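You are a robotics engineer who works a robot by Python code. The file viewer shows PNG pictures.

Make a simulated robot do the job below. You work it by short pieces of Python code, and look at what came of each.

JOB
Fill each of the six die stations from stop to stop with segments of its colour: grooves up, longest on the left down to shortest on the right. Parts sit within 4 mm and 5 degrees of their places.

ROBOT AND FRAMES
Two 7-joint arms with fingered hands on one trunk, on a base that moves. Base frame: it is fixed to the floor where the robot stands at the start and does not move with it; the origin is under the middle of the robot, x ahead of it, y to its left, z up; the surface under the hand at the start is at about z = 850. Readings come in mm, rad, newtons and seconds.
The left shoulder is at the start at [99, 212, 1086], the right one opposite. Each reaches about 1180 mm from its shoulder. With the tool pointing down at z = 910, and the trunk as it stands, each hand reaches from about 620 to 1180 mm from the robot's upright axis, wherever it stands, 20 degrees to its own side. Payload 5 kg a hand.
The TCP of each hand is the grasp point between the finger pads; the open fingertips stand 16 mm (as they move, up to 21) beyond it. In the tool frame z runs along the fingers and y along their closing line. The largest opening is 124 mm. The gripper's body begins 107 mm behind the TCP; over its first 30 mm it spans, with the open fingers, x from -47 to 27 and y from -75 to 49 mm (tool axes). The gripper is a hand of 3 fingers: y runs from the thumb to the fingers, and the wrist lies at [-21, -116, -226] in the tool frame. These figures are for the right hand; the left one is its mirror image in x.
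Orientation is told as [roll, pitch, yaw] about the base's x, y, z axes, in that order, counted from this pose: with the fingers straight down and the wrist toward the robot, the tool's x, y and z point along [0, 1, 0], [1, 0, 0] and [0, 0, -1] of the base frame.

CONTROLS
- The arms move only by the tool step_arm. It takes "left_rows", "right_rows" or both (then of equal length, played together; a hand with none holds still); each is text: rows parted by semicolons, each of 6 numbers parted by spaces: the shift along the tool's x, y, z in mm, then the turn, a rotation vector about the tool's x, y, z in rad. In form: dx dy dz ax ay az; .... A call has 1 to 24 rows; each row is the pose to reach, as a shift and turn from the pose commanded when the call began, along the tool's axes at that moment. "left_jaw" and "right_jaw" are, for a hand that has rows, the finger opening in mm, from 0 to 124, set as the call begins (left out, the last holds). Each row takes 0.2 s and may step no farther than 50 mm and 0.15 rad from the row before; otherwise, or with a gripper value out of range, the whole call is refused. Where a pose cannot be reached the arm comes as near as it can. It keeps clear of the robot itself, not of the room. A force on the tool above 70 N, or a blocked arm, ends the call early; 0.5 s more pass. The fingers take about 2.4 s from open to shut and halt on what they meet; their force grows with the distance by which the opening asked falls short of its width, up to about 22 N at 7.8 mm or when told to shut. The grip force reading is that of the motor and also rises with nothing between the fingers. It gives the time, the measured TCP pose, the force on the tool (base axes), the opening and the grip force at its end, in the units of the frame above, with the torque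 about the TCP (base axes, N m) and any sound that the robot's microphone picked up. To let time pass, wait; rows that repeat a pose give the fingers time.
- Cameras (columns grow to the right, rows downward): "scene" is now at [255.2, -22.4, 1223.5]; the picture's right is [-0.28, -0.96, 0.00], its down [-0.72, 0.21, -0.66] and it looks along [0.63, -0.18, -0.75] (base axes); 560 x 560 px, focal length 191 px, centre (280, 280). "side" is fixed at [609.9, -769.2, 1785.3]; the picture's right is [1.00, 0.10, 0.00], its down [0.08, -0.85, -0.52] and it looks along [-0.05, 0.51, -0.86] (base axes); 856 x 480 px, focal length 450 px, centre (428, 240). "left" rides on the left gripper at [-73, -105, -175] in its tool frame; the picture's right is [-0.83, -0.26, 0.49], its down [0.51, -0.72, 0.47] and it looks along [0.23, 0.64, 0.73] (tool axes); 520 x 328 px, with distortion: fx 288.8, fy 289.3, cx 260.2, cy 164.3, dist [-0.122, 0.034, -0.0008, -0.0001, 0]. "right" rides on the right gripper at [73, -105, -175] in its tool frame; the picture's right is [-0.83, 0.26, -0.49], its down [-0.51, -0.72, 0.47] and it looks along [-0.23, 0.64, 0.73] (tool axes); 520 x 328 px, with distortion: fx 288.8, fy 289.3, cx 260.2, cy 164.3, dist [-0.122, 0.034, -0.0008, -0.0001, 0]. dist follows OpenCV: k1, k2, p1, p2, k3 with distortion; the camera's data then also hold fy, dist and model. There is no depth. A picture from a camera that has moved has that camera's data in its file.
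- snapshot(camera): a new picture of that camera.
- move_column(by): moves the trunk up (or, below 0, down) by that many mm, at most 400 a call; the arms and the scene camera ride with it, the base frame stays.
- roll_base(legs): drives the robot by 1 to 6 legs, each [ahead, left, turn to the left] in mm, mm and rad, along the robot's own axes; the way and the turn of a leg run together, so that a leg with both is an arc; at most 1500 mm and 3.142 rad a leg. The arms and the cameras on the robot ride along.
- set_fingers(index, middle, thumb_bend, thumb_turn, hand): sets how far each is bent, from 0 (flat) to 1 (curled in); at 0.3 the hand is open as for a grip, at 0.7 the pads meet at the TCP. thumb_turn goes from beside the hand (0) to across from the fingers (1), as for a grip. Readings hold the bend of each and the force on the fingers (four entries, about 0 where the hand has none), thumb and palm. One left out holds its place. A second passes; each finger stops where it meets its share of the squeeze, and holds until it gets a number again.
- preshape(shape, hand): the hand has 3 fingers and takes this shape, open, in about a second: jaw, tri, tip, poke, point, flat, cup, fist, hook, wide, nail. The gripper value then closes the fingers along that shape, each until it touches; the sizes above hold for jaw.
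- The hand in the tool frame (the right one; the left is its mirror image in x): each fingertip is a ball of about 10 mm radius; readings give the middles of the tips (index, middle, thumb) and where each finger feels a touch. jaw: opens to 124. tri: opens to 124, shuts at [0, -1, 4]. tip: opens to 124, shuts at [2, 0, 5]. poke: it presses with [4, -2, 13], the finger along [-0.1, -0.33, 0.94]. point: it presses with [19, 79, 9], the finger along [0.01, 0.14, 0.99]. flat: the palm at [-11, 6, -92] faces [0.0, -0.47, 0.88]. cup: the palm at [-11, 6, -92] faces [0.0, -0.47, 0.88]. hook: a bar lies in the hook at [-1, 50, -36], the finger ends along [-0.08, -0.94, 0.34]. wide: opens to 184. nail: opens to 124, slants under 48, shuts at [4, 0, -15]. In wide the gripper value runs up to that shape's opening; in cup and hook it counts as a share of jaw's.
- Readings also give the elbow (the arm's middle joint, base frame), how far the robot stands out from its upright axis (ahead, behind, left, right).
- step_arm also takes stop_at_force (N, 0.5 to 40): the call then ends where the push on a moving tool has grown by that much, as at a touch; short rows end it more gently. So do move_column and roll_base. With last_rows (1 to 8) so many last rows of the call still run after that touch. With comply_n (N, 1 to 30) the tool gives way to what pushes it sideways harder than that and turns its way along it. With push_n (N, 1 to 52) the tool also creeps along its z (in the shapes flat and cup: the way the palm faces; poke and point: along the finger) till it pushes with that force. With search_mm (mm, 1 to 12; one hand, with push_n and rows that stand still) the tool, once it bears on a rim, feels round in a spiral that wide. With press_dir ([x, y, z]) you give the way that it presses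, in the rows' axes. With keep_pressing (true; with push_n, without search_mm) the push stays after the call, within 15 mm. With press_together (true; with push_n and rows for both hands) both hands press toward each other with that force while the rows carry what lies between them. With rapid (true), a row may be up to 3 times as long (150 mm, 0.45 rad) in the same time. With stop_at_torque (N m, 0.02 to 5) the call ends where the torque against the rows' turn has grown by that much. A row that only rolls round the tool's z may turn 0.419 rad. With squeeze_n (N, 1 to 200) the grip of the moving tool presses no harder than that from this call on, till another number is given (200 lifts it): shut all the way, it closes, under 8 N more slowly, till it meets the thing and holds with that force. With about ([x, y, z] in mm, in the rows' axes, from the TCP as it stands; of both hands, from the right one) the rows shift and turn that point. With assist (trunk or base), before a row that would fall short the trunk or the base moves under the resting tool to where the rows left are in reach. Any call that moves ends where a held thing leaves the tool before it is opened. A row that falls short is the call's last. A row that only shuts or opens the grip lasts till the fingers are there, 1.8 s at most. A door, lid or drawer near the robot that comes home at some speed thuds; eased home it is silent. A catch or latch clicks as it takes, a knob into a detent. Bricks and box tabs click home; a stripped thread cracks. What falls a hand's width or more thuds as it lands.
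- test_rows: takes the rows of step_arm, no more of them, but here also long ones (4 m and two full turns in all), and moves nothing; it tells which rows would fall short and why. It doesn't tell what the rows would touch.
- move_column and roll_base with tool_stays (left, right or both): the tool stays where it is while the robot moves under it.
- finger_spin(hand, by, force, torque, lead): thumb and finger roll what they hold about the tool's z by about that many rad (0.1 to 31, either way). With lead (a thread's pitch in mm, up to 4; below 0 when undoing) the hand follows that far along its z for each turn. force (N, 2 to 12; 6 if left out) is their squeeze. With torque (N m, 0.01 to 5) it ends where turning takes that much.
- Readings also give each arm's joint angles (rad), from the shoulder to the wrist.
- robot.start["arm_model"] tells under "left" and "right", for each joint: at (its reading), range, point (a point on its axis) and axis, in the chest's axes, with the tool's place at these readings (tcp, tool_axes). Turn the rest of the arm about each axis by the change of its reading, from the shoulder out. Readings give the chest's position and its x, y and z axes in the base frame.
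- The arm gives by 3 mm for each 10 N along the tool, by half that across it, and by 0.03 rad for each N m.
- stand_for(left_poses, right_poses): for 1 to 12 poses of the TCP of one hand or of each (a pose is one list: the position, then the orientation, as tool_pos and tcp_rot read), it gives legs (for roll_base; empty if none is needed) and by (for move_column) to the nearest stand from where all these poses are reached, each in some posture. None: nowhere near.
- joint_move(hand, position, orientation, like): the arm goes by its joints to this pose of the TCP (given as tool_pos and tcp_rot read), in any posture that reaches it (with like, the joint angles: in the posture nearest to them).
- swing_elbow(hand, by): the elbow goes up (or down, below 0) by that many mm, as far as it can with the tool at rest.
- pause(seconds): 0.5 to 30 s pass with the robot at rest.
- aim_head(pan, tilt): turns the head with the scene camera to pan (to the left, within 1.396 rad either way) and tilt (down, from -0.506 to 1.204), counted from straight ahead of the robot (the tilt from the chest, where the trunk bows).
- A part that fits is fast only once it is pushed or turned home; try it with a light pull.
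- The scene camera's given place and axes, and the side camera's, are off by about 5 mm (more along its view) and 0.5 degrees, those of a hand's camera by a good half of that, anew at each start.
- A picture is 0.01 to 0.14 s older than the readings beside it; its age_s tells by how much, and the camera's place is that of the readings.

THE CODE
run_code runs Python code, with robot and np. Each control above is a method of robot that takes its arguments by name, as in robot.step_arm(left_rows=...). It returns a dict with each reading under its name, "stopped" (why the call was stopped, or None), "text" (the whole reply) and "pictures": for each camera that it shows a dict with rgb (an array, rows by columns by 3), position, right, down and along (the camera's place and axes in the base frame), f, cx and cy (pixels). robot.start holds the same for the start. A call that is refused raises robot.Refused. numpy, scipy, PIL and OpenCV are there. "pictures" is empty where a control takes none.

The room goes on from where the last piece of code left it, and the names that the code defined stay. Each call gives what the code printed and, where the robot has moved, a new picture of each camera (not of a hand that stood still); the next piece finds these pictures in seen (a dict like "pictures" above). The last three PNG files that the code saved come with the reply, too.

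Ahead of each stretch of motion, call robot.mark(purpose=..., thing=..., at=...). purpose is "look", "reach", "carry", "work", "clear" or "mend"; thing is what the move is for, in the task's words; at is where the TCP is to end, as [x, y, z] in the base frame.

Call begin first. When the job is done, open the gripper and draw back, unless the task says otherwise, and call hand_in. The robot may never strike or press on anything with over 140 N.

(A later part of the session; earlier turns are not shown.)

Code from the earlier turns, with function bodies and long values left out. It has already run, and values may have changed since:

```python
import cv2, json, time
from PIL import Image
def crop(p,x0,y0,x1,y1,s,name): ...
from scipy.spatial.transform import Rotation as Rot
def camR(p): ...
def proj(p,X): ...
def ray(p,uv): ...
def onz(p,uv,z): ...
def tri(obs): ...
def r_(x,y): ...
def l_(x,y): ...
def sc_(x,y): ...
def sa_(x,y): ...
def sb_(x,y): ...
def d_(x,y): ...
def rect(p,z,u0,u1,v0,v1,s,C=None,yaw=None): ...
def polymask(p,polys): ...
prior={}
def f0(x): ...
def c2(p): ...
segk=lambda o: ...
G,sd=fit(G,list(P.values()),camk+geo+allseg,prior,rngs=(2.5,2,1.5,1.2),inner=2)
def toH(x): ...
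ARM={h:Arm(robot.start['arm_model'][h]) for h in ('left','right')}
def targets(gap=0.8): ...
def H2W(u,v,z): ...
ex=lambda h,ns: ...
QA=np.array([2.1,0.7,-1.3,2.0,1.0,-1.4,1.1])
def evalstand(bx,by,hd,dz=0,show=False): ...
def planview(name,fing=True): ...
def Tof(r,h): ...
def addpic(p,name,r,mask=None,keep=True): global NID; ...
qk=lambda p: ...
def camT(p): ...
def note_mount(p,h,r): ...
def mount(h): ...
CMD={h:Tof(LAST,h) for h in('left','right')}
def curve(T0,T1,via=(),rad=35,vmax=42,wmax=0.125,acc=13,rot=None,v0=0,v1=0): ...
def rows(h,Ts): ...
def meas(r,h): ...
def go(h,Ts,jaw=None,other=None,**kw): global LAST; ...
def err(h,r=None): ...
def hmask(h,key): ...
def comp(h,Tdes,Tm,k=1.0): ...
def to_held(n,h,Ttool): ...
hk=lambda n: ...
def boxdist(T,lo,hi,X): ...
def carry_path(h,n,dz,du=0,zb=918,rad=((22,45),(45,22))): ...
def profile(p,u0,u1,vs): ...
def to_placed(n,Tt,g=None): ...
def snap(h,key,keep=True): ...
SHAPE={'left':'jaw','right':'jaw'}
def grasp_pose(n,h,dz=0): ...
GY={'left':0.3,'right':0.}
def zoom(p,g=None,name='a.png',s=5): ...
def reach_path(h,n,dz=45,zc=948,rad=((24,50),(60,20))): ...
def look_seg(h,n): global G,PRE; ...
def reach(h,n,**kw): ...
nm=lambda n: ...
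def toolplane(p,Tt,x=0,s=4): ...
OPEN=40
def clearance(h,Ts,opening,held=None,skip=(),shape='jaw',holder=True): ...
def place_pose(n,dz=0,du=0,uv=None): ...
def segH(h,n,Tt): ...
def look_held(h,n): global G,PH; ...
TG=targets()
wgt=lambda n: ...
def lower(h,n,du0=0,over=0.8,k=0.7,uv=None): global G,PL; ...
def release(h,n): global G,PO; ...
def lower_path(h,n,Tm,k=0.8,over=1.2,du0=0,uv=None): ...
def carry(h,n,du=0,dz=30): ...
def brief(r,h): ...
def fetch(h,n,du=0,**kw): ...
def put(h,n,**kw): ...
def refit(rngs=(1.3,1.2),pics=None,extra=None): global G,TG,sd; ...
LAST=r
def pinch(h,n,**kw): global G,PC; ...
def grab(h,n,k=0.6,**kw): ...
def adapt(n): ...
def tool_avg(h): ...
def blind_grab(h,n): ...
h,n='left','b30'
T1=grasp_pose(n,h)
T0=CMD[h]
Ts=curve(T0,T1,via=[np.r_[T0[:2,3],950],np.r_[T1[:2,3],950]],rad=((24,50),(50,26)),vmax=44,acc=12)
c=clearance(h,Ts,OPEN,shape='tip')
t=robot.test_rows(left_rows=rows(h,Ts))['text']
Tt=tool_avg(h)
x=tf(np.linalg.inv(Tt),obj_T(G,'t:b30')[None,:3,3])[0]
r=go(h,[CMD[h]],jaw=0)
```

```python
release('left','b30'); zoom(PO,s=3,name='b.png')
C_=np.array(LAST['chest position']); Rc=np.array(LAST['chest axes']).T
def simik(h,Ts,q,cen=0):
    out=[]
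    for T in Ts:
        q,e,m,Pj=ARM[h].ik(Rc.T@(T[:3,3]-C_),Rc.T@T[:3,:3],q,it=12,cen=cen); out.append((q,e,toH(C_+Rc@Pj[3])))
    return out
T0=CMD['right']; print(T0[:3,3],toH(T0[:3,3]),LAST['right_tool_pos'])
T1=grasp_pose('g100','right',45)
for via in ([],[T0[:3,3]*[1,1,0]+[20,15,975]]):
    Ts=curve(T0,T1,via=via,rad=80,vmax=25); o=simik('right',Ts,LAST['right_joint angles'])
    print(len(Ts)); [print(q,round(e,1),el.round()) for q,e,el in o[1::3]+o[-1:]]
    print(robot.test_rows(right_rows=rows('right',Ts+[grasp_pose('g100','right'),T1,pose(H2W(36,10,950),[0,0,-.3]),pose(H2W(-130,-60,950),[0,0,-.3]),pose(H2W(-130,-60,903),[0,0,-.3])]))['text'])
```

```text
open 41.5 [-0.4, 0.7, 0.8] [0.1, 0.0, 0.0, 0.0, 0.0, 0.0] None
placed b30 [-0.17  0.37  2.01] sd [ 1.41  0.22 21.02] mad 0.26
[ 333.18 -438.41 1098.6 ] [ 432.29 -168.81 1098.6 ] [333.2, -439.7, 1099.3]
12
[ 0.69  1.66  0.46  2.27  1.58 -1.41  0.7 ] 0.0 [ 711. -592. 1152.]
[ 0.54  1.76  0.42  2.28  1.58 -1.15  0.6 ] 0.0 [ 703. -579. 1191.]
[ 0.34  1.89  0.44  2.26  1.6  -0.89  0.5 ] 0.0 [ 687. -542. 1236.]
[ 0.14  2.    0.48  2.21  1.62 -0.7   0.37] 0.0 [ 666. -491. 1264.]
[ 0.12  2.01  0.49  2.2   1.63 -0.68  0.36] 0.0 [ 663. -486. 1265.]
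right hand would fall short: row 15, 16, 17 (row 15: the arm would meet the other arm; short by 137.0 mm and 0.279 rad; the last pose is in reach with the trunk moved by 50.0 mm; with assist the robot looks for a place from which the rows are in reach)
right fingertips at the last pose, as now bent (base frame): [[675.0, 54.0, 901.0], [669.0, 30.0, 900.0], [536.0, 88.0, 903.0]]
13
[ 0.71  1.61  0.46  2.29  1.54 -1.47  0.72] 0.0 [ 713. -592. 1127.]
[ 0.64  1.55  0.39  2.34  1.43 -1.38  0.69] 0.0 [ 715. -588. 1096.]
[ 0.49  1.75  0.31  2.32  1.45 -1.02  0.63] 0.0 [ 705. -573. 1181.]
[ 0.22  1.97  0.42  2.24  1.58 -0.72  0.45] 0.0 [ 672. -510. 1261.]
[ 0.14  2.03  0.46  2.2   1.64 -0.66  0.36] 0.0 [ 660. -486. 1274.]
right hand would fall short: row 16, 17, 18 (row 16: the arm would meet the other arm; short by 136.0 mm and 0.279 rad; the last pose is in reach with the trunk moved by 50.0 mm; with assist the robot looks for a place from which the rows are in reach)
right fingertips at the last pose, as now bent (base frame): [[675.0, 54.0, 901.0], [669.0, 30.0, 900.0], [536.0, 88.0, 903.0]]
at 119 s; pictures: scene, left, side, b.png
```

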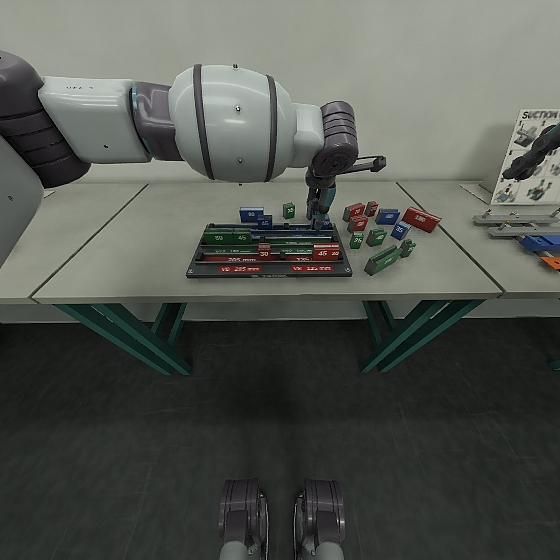

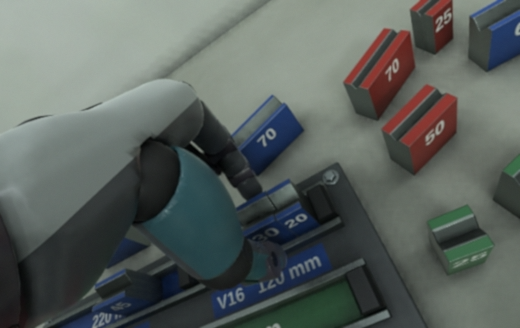

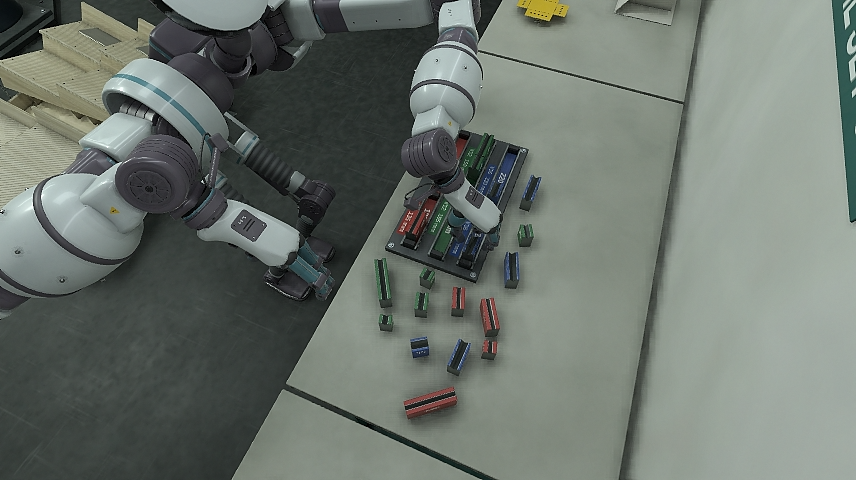

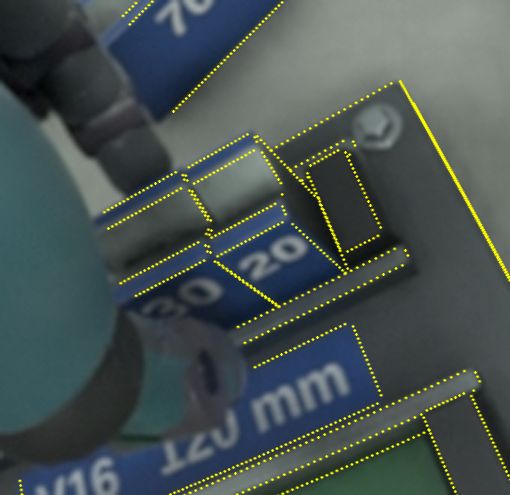

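```python
T0=CMD['left']; T1=pose(H2W(-400,-30,1020),[0,0,-0.42])
Ts=curve(T0,T1,via=[np.r_[T0[:2,3],965]],rad=((38,90),),vmax=44,acc=12); print(len(Ts),clearance('left',Ts[:2],60,shape='tip'))
CM=CMD['left']; CMD['left']=Ts[1]; print(clearance('left',Ts[2:],124,shape='tip')); CMD['left']=CM
t=robot.test_rows(left_rows=rows('left',Ts))['text']; assert t.startswith('every row'),t
robot.mark(purpose='clear',thing='left hand, off the die holder',at=T1[:3,3].round(1).tolist())
r=robot.step_arm(left_rows=rows('left',Ts),left_jaw=124,right_rows='; '.join(['0 0 0 0 0 0']*len(Ts)),right_jaw=OPEN); LAST=r; CMD['left']=T1; brief(r,'left'); brief(r,'right'); print(r['right_fingertips'])
C_=np.array(LAST['chest position']); Rc=np.array(LAST['chest axes']).T
T1=grasp_pose('g100','right',62); qa=ARM['right'].ik(Rc.T@(T1[:3,3]-C_),Rc.T@T1[:3,:3],QA)[0]; print(qa); q0=np.array(r['right_joint angles'])
for s in np.linspace(0,1,9):
    x,R_,Pj,_=ARM['right'].fk(q0+(qa-q0)*s); print(toH(C_+Rc@x).round(),R2rpy(Rc@R_),toH(C_+Rc@Pj[3]).round())
```

```text
18 [(16.8, 'b30', 0.25), (16.9, 'holder', 0.25), (22.5, 'b20', 0.25)]
[(21.4, 'b70', 0.25), (43.3, 'holder', 0.25), (48.4, 'r45', 0.25)]
left [ 709.2  315.2 1021. ] F [-0.5, 1.0, 0.1] w 116.6 0.2 ff [0.1, 0.0] 0.0 q [2.52, 1.45, -1.58, 2.04, 1.44, -1.26, 0.53] t 122.8 
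right [ 333.3 -439.8 1099. ] F [-0.3, -0.4, 0.0] w 39.3 0.0 ff [0.1, 0.1] 0.0 q [0.74, 1.64, 0.45, 2.26, 1.57, -1.48, 0.73] t 122.8 
[[8.2, 29.3, 5.3], [-14.5, 29.4, 5.2], [0.0, -31.0, 3.9]]
[ 1.87  1.29 -1.01  2.2   1.44 -1.21  0.33]
[ 432. -168. 1099.] [ 0.    0.   -0.32] [ 712. -595. 1146.]
[ 435. -159. 1077.] [ 0.03  0.01 -0.28] [ 713. -593. 1124.]
[ 430. -148. 1055.] [ 0.05  0.01 -0.23] [ 714. -586. 1103.]
[ 419. -136. 1033.] [ 0.07  0.   -0.16] [ 713. -573. 1085.]
[ 402. -123. 1013.] [ 0.08  0.   -0.09] [ 710. -556. 1070.]
[ 380. -109.  994.] [ 0.08 -0.   -0.01] [ 707. -535. 1059.]
[355. -96. 978.] [ 0.06 -0.01  0.08] [ 702. -511. 1054.]
[329. -84. 963.] [ 0.04 -0.01  0.17] [ 696. -486. 1055.]
[303. -74. 949.] [-0.    0.    0.26] [ 689. -461. 1062.]
at 123 s; pictures: scene, right, left, side
```

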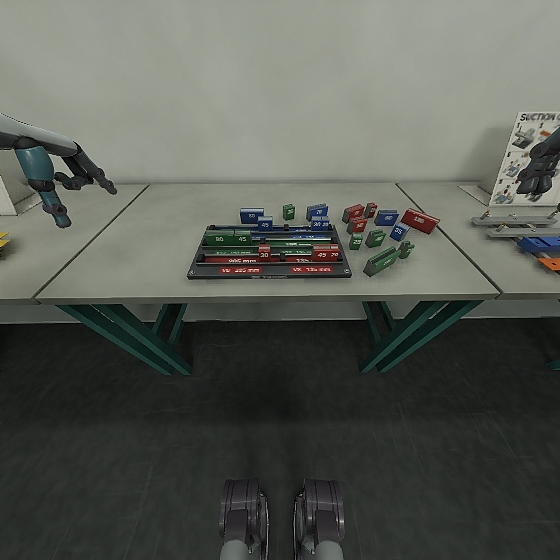

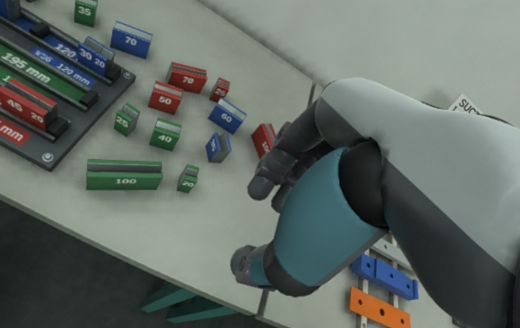

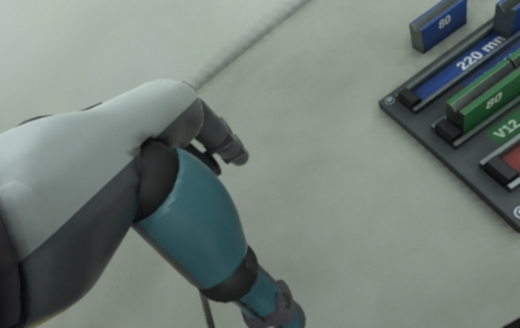

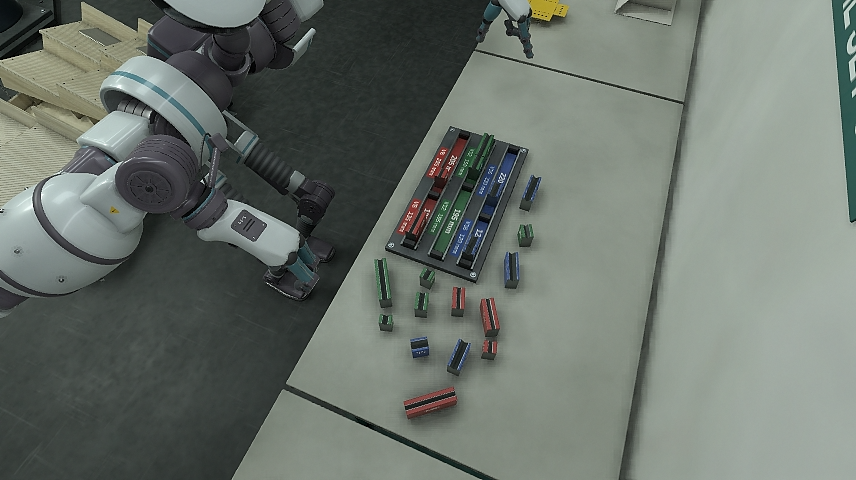

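```python
pr0=snap('right','jaw48')
T1=grasp_pose('g100','right',55)
robot.mark(purpose='reach',thing=nm('g100'),at=grasp_pose('g100','right')[:3,3].round(1).tolist())
r=robot.joint_move(hand='right',position=T1[:3,3].round(2).tolist(),orientation=R2rpy(T1[:3,:3]).round(4).tolist(),like=[1.8,1.29,-1.02,2.2,1.38,-1.17,0.33]); LAST=r; CMD['right']=T1; brief(r,'right'); print(r['right_tcp_rot'],r['right_elbow'])
look_seg('right','g100'); refit(); print(np.array([G[k] for k in qk(PRE)]),toolT(G,PRE)[:3,3]-T1[:3,3]); overlay(G,PRE,(0,0,330,328),3,'a.png');
```

```text
right [ 462.8 -343.7  941.9] F [0.0, -1.0, 0.5] w 39.3 0.0 ff [0.1, 0.0] 0.1 q [1.82, 1.28, -0.96, 2.2, 1.43, -1.22, 0.33] t 129.5 
[0.005, 0.003, 0.258] [-19.7, -594.7, 1052.3]
look g100 shift [-0.03  0.09  1.19] sd [0.22 0.31 6.83] q [-1.24  0.01 -1.42  0.36  0.71  0.7 ] mad 0.24 err [-1.9  -0.48 -0.66]
{'hx': 622.24, 'hy': -75.21, 'hyaw': -299.88, 'z0': 851.23, 'zp': 865.35, 'zs': 1.92, 'pitch': 70.14, 'cl': 6.86, 'sw': 11.43, 'se': 11.39, 'ri': 15.26, 'rb': 13.96, 'rh': 10.99, 'sh': 18.45, '_mad': 0.25}
[[ 1.11  1.46 -5.92  0.68  2.65  0.62  0.32  0.33  0.5   0.43  0.42  0.46]
 [ 2.19  1.98  0.16 -3.19 -1.85 -0.09  0.62  0.53  0.64  0.94  1.05  0.78]]
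{'g45': [1.1, -0.4, 4.4], 'r20': [0.3, -0.3, 6.7], 'g80': [-0.2, -0.2, 7.5], 'b30': [0.3, 0.4, 3.8], 'r45': [0.9, -0.5, 0.4], 'b20': [-0.2, -0.2, 28.9], 'b45': [-0.1, 0.4, -5.5], 'r30': [1.1, 0.4, 7.5]}
[-0.67  0.13 -0.67  0.28  0.38  0.45] [-1.33 -0.37  0.09]
at 130 s; pictures: scene, right, side, a.png
```

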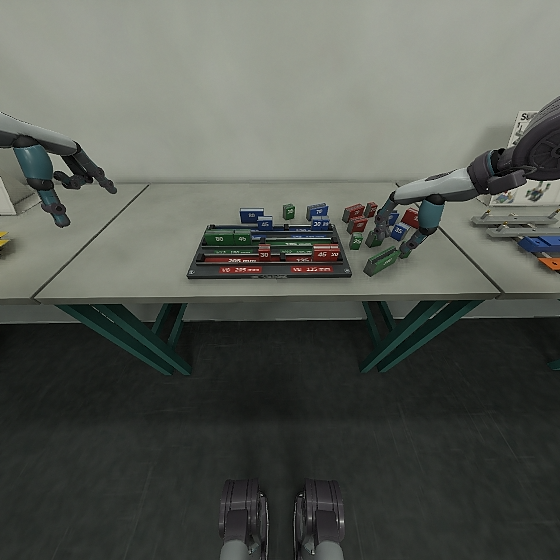

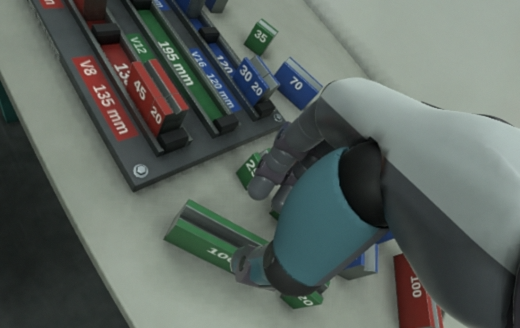

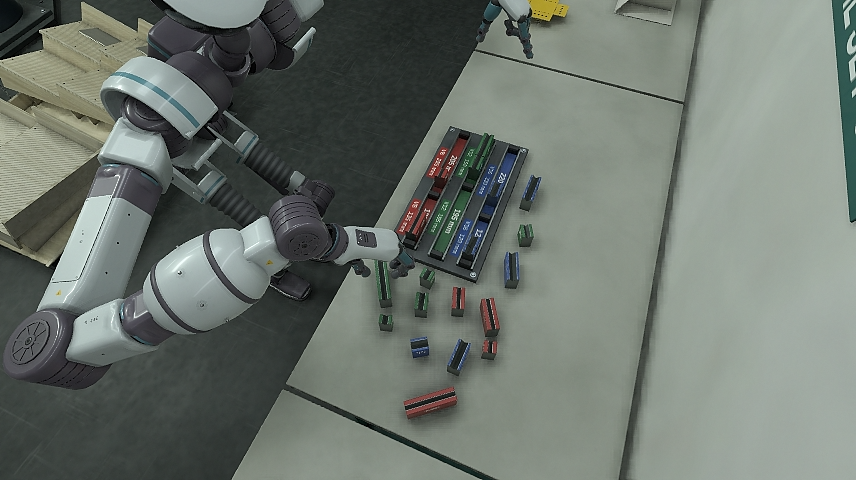

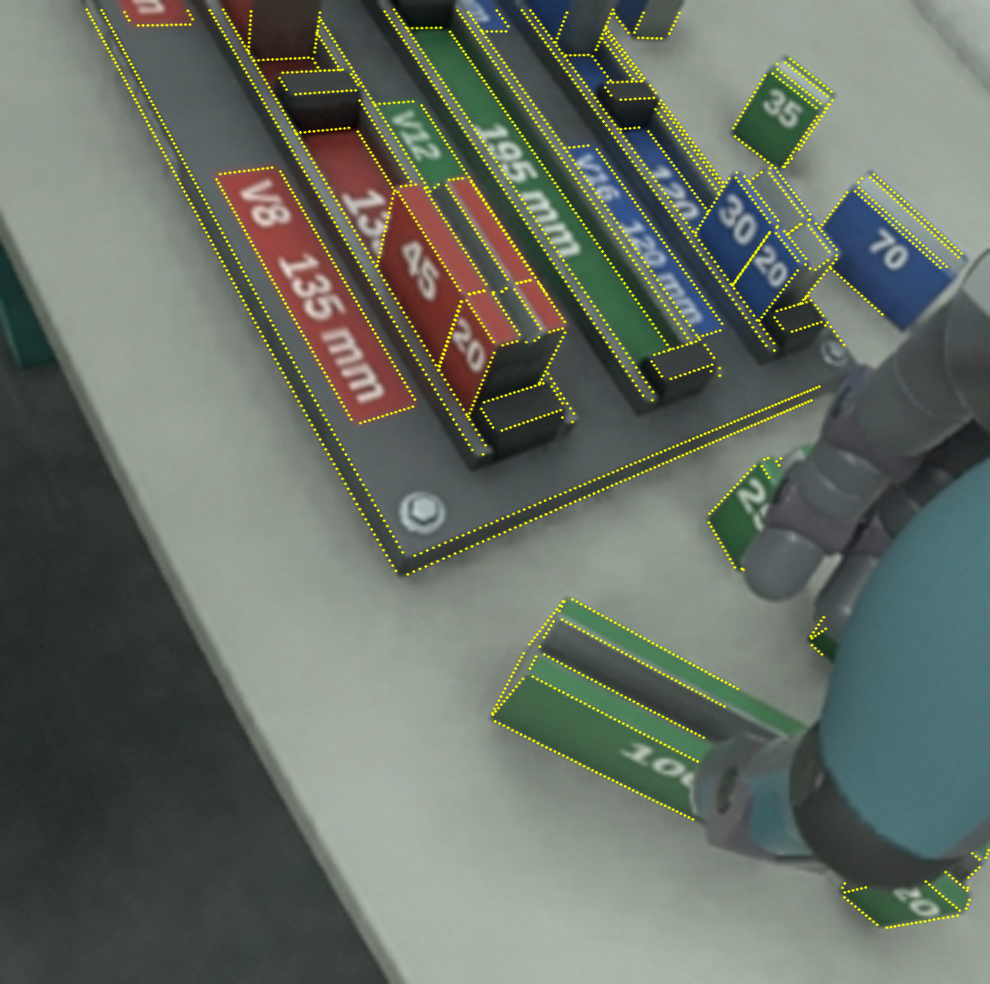

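```python
GY['right']=-0.3
grab('right','g100'); a=zoom(PC,name=None,s=4); adapt('g100'); carry('right','g100')
Image.fromarray(np.hstack([a,zoom(PH,name=None,s=4)])).save('a.png')
```

```text
[(6.4, 'g100', 6), (29.6, 'g40', 6), (30.4, 'g25', 6)]
right [ 464.1 -343.6  885.9] F [-0.2, 0.2, 0.5] w 21.5 21.7 ff [12.4, 4.8] 16.6 q [1.72, 1.29, -1.0, 2.22, 1.33, -1.13, 0.34] t 134.7 
[[8.1, 19.4, 5.1], [-15.8, 20.1, 4.3], [1.1, -22.3, 2.8]]
held [ -1.13  -0.29 -14.56  -0.14   6.78   1.06] -> [ -1.1   -0.35 -14.43   3.05   8.53   4.65] mad 0.26
place g100 0.0 room left/right 1.8 4.2
13 922 [(10.3, 'r20', 7), (10.3, 'r45', 7.25), (13.7, 'holder', 13)]
right [ 621.5 -113.5  934.3] F [0.1, -0.6, -9.0] w 19.9 21.7 ff [13.5, 5.3] 18.4 q [2.01, 0.56, -1.2, 2.04, 0.9, -1.75, 1.27] t 139.9 
held [ -0.83  -0.95 -14.53  10.06  -6.19  10.92] sd [ 0.25  0.44  0.52 11.48 11.59  8.53] q [ 1.15 -0.41 -1.43 -0.38 -0.14  0.4 ] mad 0.26
seg vs place (array([ 0.78,  0.33, 29.81]), array([  4.27, -12.24,   5.88])) err [ 0.76 -0.52 -0.1 ]
at 140 s; pictures: scene, right, side, a.png
```

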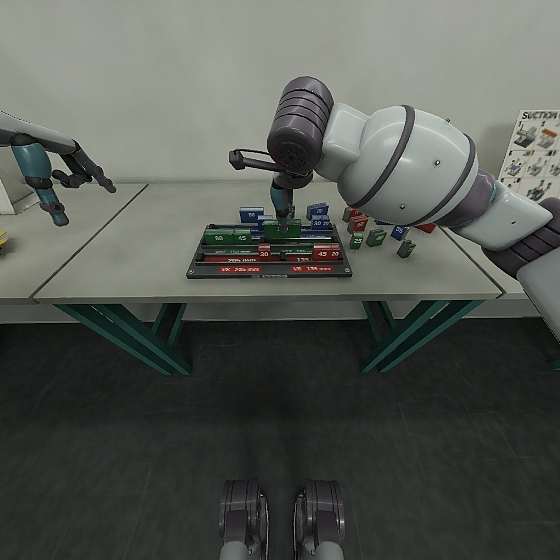

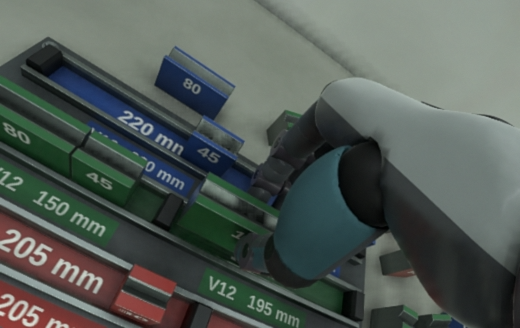

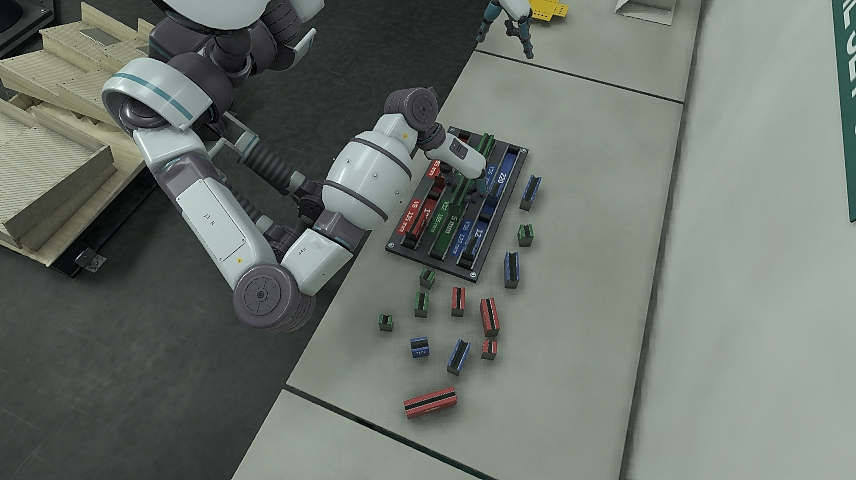

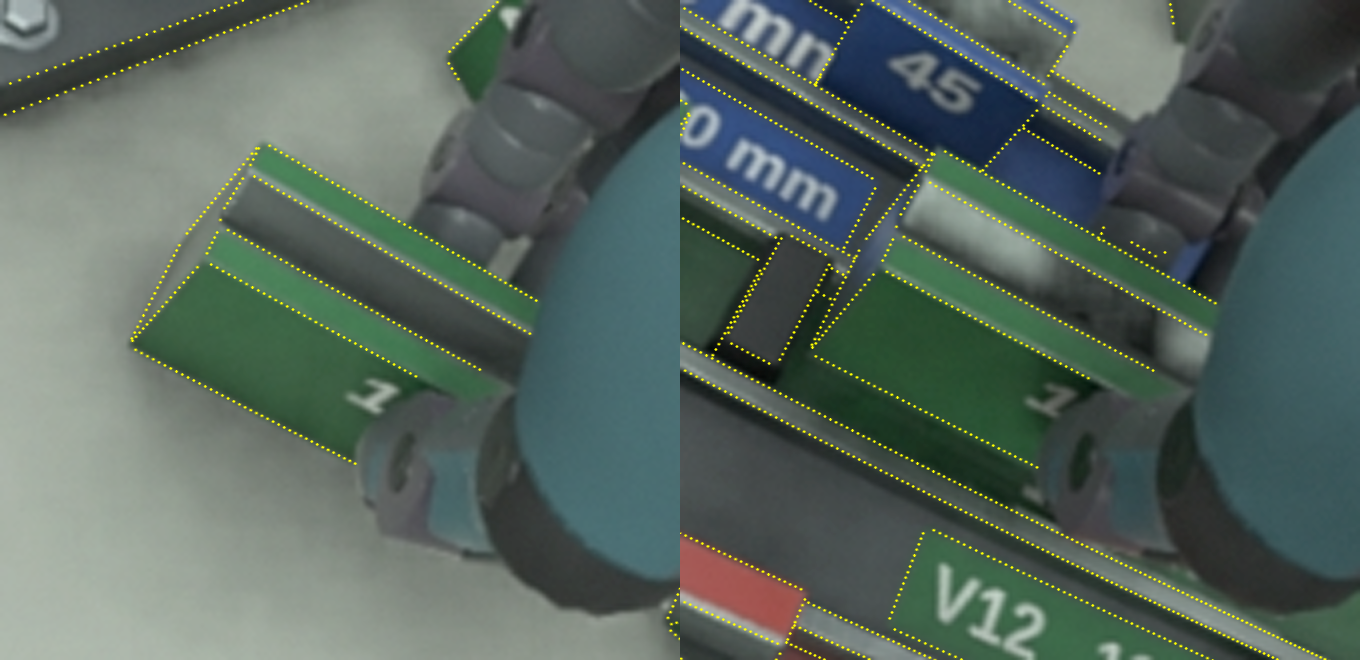

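```python
def lower(h,n,du0=0,over=0.9,k=0.8,uv=None):
    global G,PL
    Ts=lower_path(h,n,toolT(G,PH),k=k,over=over,du0=du0,uv=uv); print(len(Ts),clearance(h,Ts[:-3],22,n,shape=SHAPE[h]))
    r=go(h,Ts,stop_at_force=wgt(n)+7); brief(r,h)
    if r['stopped']:
        Tm=Tof(r,h); CMD[h]=Ts[-1].copy(); CMD[h][2,3]=Tm[2,3]
    PL=p=snap(h,SHAPE[h]+'shut',keep=False); pr=dict(prior)
    for k_,s in zip(hk(n),(1.,.8,.6,25,40,25)): pr[k_]=(G[k_],s)
    g,_=fit(G,[p],hk(n)+qk(p),pr,rngs=(2.5,1.8,1.2),verbose=False); PL['g']=g
    T=np.linalg.inv(obj_T(G,'holder'))@toolT(g,p)@heldT(g,'h:'+n); d=T[:3,3]-[*TG[n],G['zp']+G['zs']]; rv=1000*Rot.from_matrix(T[:3,:3]).as_rotvec()
    print('down: seg vs place',d,rv,'cmd z',CMD[h][2,3].round(1))
    F=np.array(r[h+'_ft_force'])
    return abs(d[2])<2.0 and (F[2]>-.45*wgt(n)-.5 or d[2]<.9) and np.abs(d[:2]).max()<2.0 and np.abs(F[:2]).max()<4 and np.abs(rv).max()<45
put('right','g100')
adapt('g40'); fetch('right','g40',du=6)
```

```text
10 [(1.6, 'holder', 4.25), (24.0, 'b45', 7), (34.3, 'r30', 7)]
right [ 621.4 -112.7  904.6] F [1.4, -1.3, -3.5] w 19.9 21.6 ff [14.2, 5.9] 18.7 q [1.96, 0.56, -1.22, 2.05, 0.85, -1.72, 1.29] t 144.2 
down: seg vs place [0.   0.06 0.82] [20.99  0.01  0.11] cmd z 902.9
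open 40.8 [0.1, -0.6, 0.3] [0.0, 0.0, 0.0, 0.1, 0.0, 0.0] None
placed g100 [-0.02 -0.08  8.65] sd [0.27 0.23 7.54] mad 0.3
place g40 0.0 room left/right 0.8 3.5
11 [(7.1, 'g100', 1.25), (14.9, 'holder', 0.25), (17.8, 'b45', 0.25)]
right [ 553.4 -384.7  931.5] F [-0.2, 0.1, -0.2] w 40.5 0.1 ff [0.0, 0.1] 0.2 q [1.85, 1.12, -1.0, 2.01, 1.21, -1.3, 0.54] t 151.5 
look g40 shift [ 0.04 -0.07 -4.57] sd [ 0.26  0.31 19.87] q [-0.47 -0.69  0.03 -0.47  0.62 -0.27] mad 0.26 err [-0.49  0.46 -0.53]
[(6.9, 'g40', 5), (14.8, 'r50', 5), (31.3, 'g25', 3)]
right [ 553.1 -385.5  887.5] F [0.4, 0.4, -0.3] w 22.9 22.1 ff [2.0, 1.8] 3.9 q [1.81, 1.14, -1.05, 2.02, 1.16, -1.23, 0.56] t 155.4 
[[8.5, 20.1, 5.3], [-14.6, 19.9, 4.4], [0.3, -23.2, 4.2]]
held [  2.16  -0.14 -14.45  -0.91   1.81  -1.44] -> [  2.2   -0.41 -14.43  -0.58  -0.49  -2.52] mad 0.25
11 922 [(6.7, 'g100', 11), (21.1, 'holder', 11), (21.2, 'g25', 3.5)]
right [ 599.2 -183.5  934.7] F [-1.2, -0.9, -3.8] w 21.5 22.3 ff [13.1, 7.9] 20.8 q [1.97, 0.71, -1.14, 2.09, 0.93, -1.69, 1.18] t 160.2 
held [  1.82  -0.14 -14.32  -6.9   -7.17 -11.69] sd [ 0.37  0.44  0.53 14.44 17.95 14.64] q [ 1.06 -1.09 -0.6  -1.35  1.85 -0.88] mad 0.28
seg vs place (array([ 6.03, -0.44, 31.58]), array([-10.14, -11.66,  -7.84])) err [-0.44  0.05  1.47]
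at 160 s; pictures: scene, right, side, b.png, a.png
```

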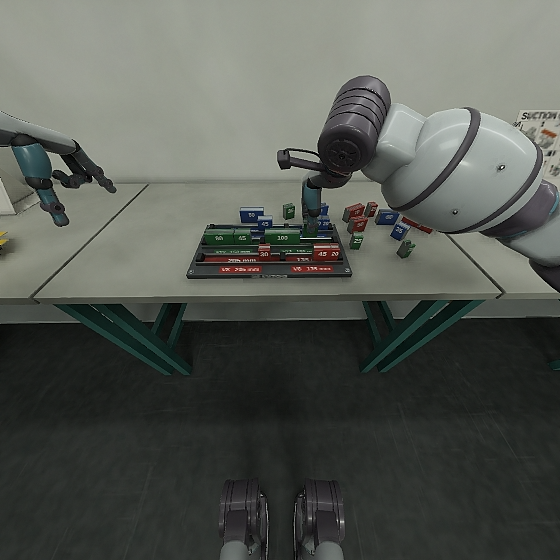

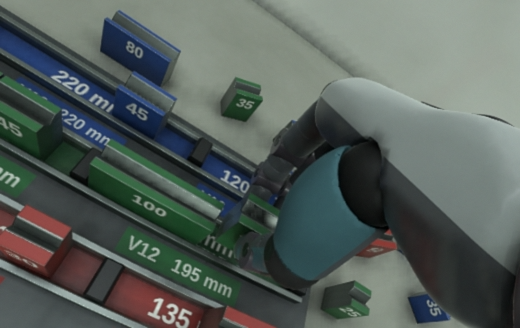

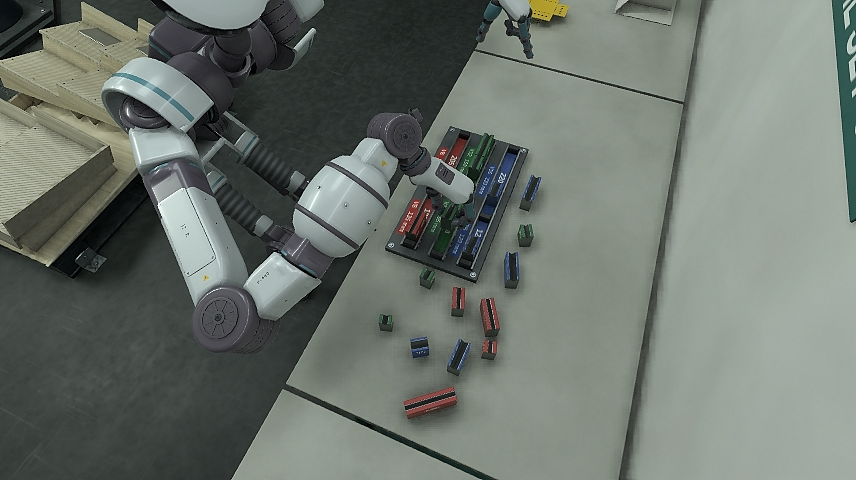

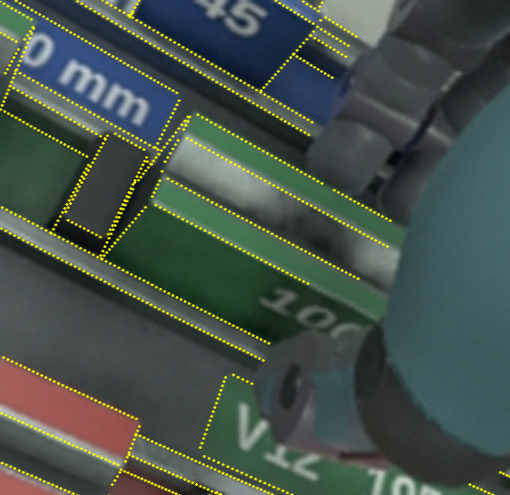

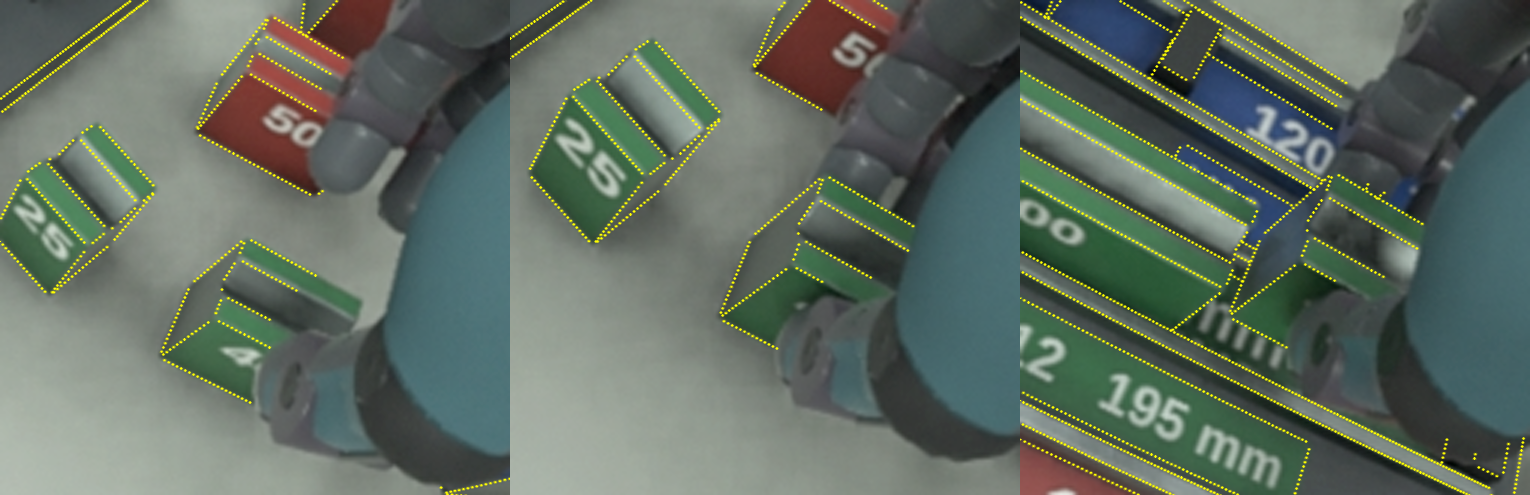

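```python
t=time.time(); _=fit(G,[PH],hk('g40')+qk(PH),prior,rngs=(3,2,1.2),verbose=False); t1=time.time(); _=measure(G,PH); t2=time.time(); _=robot.snapshot(camera='right'); t3=time.time(); _=clearance('right',[CMD['right']]*12,22,'g40'); print(t1-t,t2-t1,t3-t2,time.time()-t3)
TG['g40'][0]-=0.2
put('right','g40')
adapt('r50'); fetch('right','r50',du=-6)
```

```text
1.4965977668762207 0.49417734146118164 2.251519203186035 0.060129404067993164
10 [(0.3, 'g100', 3), (1.8, 'holder', 5), (18.0, 'b30', 7)]
right [ 601.2 -178.2  903.2] F [1.8, -0.4, -3.7] w 21.2 22.1 ff [12.7, 8.4] 19.9 q [1.93, 0.72, -1.17, 2.11, 0.88, -1.64, 1.2] t 164.8 
down: seg vs place [0.81 0.5  0.18] [3.91 5.02 1.46] cmd z 902.7
open 40.3 [-0.9, -0.2, 0.5] [0.0, 0.1, 0.1, 0.0, 0.1, 0.0] None
placed g40 [0.97 0.19 4.13] sd [ 0.77  0.45 26.03] mad 0.31
place r50 0.9 room left/right 3.5 1.0
9 [(7.2, 'g40', 0.25), (9.7, 'b30', 0.25), (9.7, 'g100', 0.25)]
right [ 631.8 -371.9  933.2] F [-0.5, -0.5, -0.1] w 40.7 0.0 ff [0.0, 0.0] 0.0 q [1.9, 0.96, -1.04, 1.83, 1.19, -1.31, 0.47] t 170.7 
look r50 shift [-0.02 -0.06 -3.15] sd [ 0.23  0.27 14.04] q [-0.36 -0.37  0.92 -0.82  0.27 -1.01] mad 0.24 err [-0.69 -1.11  0.6 ]
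[(0.7, 'r70', 5), (6.8, 'r50', 5), (31.2, 'g25', 5)]
Traceback (most recent call last):
  File "code49", line 5, in <module>
    adapt('r50'); fetch('right','r50',du=-6)
                  ~~~~~^^^^^^^^^^^^^^^^^^^^^
  File "code32", line 29, in fetch
    grab(h,n); a=zoom(PC,name=None,s=3); carry(h,n,du)
    ~~~~^^^^^
  File "code36", line 14, in grab
    Ts=curve(CMD[h],comp(h,grasp_pose(n,h),toolT(G,PRE),k),vmax=20,acc=8); c=clearance(h,Ts,OPEN,shape=SHAPE[h]); print(c); assert c[0][0]>2.5
                                                                                                                                   ^^^^^^^^^^^
AssertionError
at 171 s; pictures: scene, right, side, b.png
```

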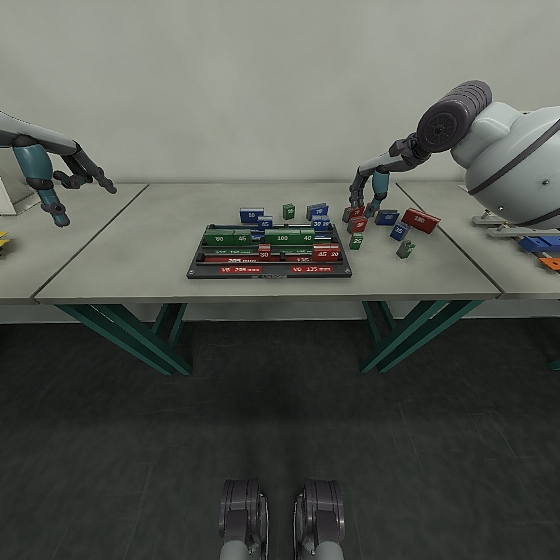

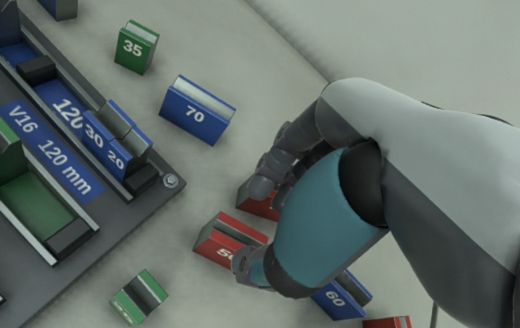

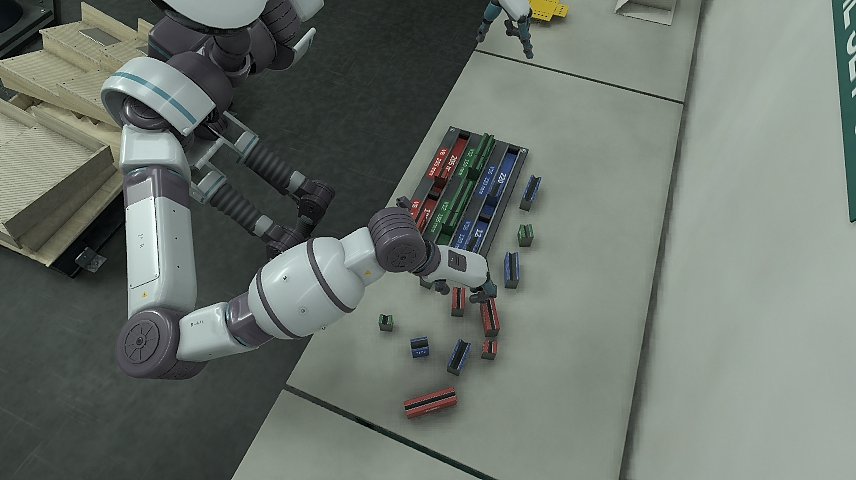

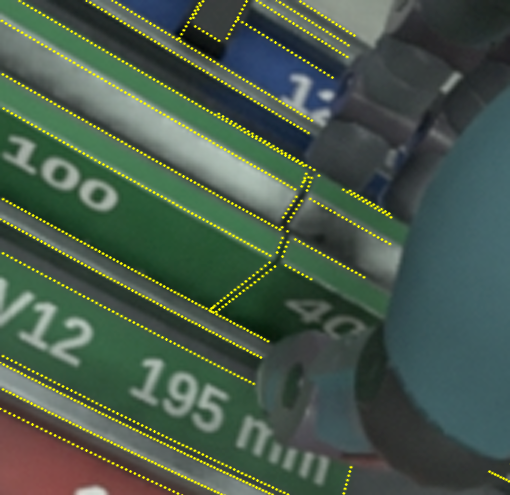

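```python
def grab(h,n,k=0.7,jaw=None,dy=0,**kw):
    Tg=grasp_pose(n,h); Tg[:3,3]+=Tg[:3,1]*dy
    Ts=curve(CMD[h],comp(h,Tg,toolT(G,PRE),k),vmax=20,acc=8); c=clearance(h,Ts,jaw or OPEN,shape=SHAPE[h]); print(c); assert c[0][0]>2.0
    r=go(h,Ts,jaw=jaw); assert not r['stopped'] and np.linalg.norm(r[h+'_ft_force'])<4,r['text']
    pinch(h,n,**kw)
grab('right','r50',jaw=33,dy=-0.3); a=zoom(PC,name=None,s=3); adapt('r50'); carry('right','r50',du=-6)
Image.fromarray(np.hstack([a,zoom(PH,name=None,s=3)])).save('a.png')
```

```text
[(3.5, 'r50', 5), (4.2, 'r70', 5), (33.1, 'g25', 5)]
right [ 632.4 -370.6  886.8] F [0.0, 0.5, -0.8] w 21.4 21.9 ff [13.5, 6.0] 19.5 q [1.86, 0.97, -1.08, 1.84, 1.14, -1.24, 0.49] t 176.2 
[[7.9, 18.8, 4.6], [-15.4, 20.0, 3.5], [-0.3, -21.4, 2.7]]
held [  2.22  -0.46 -13.8    0.87   2.63  -1.03] -> [  3.1   -0.18 -13.72   4.92  11.09  -1.27] mad 0.25
place r50 0.9 room left/right 3.5 1.0
16 932 [(6.3, 'r30', 14.5), (9.7, 'r70', 0.25), (20.9, 'g40', 9)]
right [583.8   1.1 933.8] F [-0.3, -0.7, -4.1] w 21.4 22.0 ff [13.4, 6.1] 19.5 q [2.2, 0.4, -1.42, 2.09, 1.0, -1.75, 1.57] t 182.3 
held [  2.6    0.04 -13.54  11.41  15.91   9.16] sd [ 0.3   0.41  0.52 11.9  11.08 11.64] q [ 1.03  1.22 -0.45  0.2   0.64 -0.08] mad 0.27
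seg vs place (array([-6.5 ,  1.14, 31.02]), array([ 5.5 ,  4.44, 11.36])) err [ 0.74 -0.33  0.85]
at 183 s; pictures: scene, right, side, a.png
```

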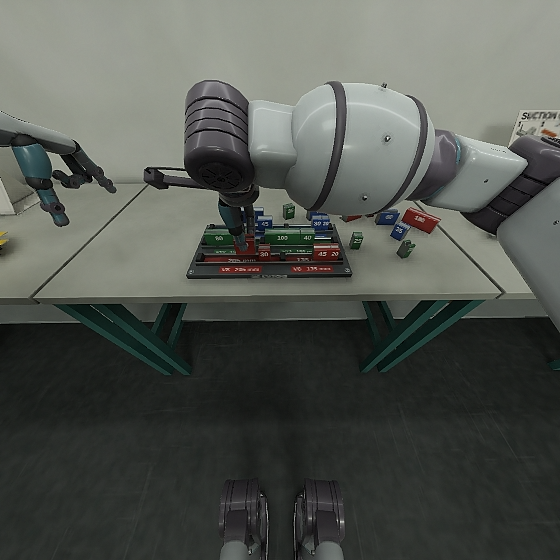

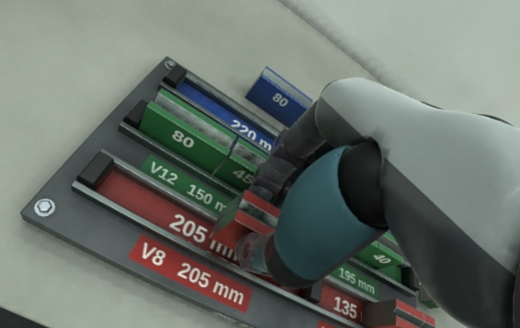

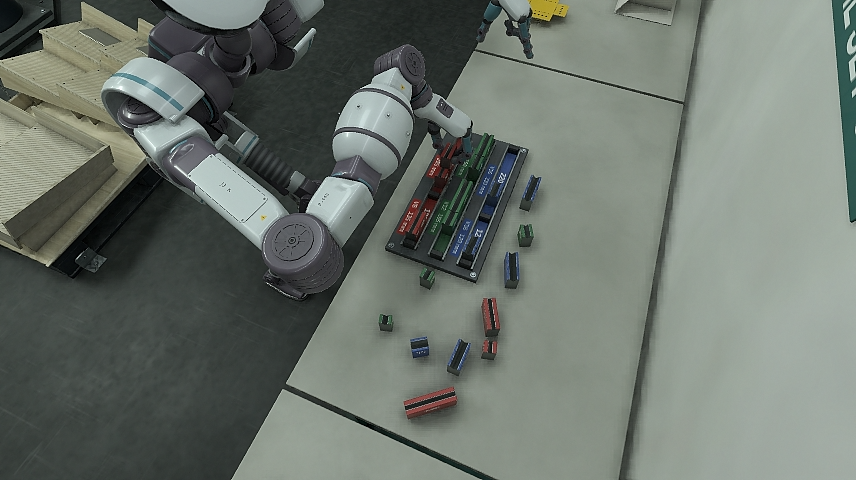

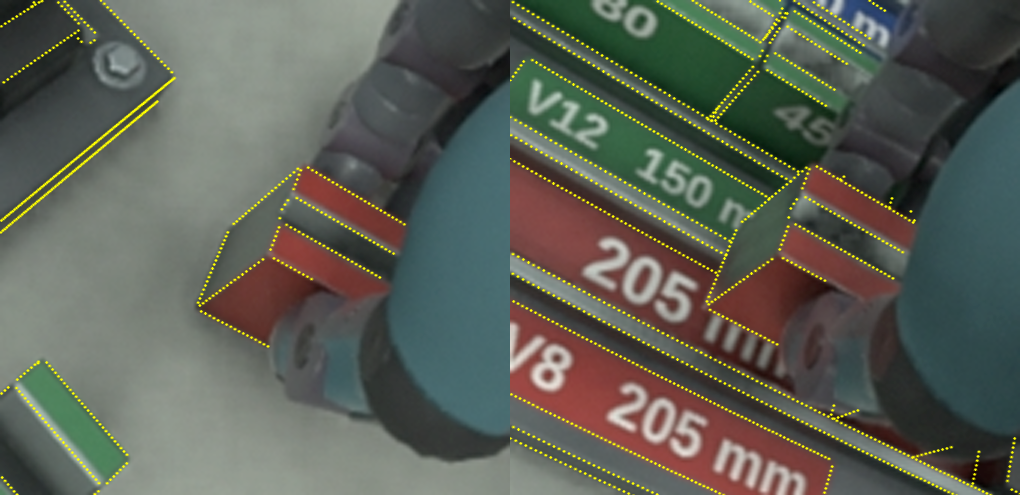

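```python
put('right','r50')
adapt('r100'); fetch('right','r100',du=-6)
```

```text
10 [(1.0, 'r30', 4), (1.6, 'holder', 5), (16.0, 'g45', 7)]
right [581.6  -3.7 903.7] F [-0.5, -1.2, -2.8] w 18.8 21.7 ff [13.0, 6.7] 19.6 q [2.15, 0.41, -1.44, 2.11, 0.95, -1.74, 1.59] t 186.7 
down: seg vs place [-1.34  0.4   0.75] [10.   -0.79 -3.4 ] cmd z 901.9
open 37.3 [-0.8, -1.3, -0.5] [0.0, 0.1, 0.0, 0.1, 0.0, 0.0] None
placed r50 [-1.28  0.51  1.52] sd [ 0.29  0.33 14.96] mad 0.25
place r100 -0.3 room left/right 1.5 0.7
19 [(5.7, 'r50', 0.25), (6.8, 'g45', 0.25), (10.2, 'r30', 1.5)]
right [ 589.6 -591.4  931.1] F [0.5, 1.1, -0.4] w 37.3 0.1 ff [0.1, 0.0] 0.0 q [2.15, 1.04, -1.38, 1.65, 0.92, -1.64, 1.4] t 195.4 
look r100 shift [-0.75 -0.53 -1.35] sd [0.3  0.31 7.01] q [ 1.09  0.51  0.01  0.27 -0.1  -0.2 ] mad 0.4 err [-0.48 -0.83 -0.49]
[(6.9, 'r100', 5), (45.0, 'b60', 5), (49.6, 'b35', 5)]
right [ 592.4 -590.7  887.4] F [-0.4, -1.9, 0.2] w 22.1 22.0 ff [11.4, 3.6] 14.0 q [2.11, 1.05, -1.42, 1.66, 0.89, -1.59, 1.44] t 198.5 
[[7.8, 17.1, 5.8], [-15.2, 18.2, 4.8], [0.1, -22.7, 2.6]]
held [ -1.64   0.44 -15.18  -0.03   1.26  -0.33] -> [ -2.72  -1.47 -15.14   4.42   3.03   4.78] mad 0.25
23 932 [(5.6, 'r50', 21.5), (13.5, 'holder', 23), (19.5, 'g40', 13.75)]
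right [606.8  70.9 933.6] F [0.0, 0.2, -8.7] w 19.0 22.5 ff [12.8, 5.9] 18.6 q [2.26, 0.25, -1.47, 1.98, 1.03, -1.73, 1.65] t 205.0 
held [ -2.53  -2.16 -15.09   9.89  19.87  17.53] sd [ 0.73  0.4   0.51 10.17 23.7  14.67] q [ 0.34  0.97 -0.04  0.12  0.21 -0.07] mad 0.28
seg vs place (array([-6.96,  0.28, 29.63]), array([ 3.43, 20.16, 12.27])) err [ 1.08  0.35 -0.44]
at 205 s; pictures: scene, right, side, b.png, a.png
```

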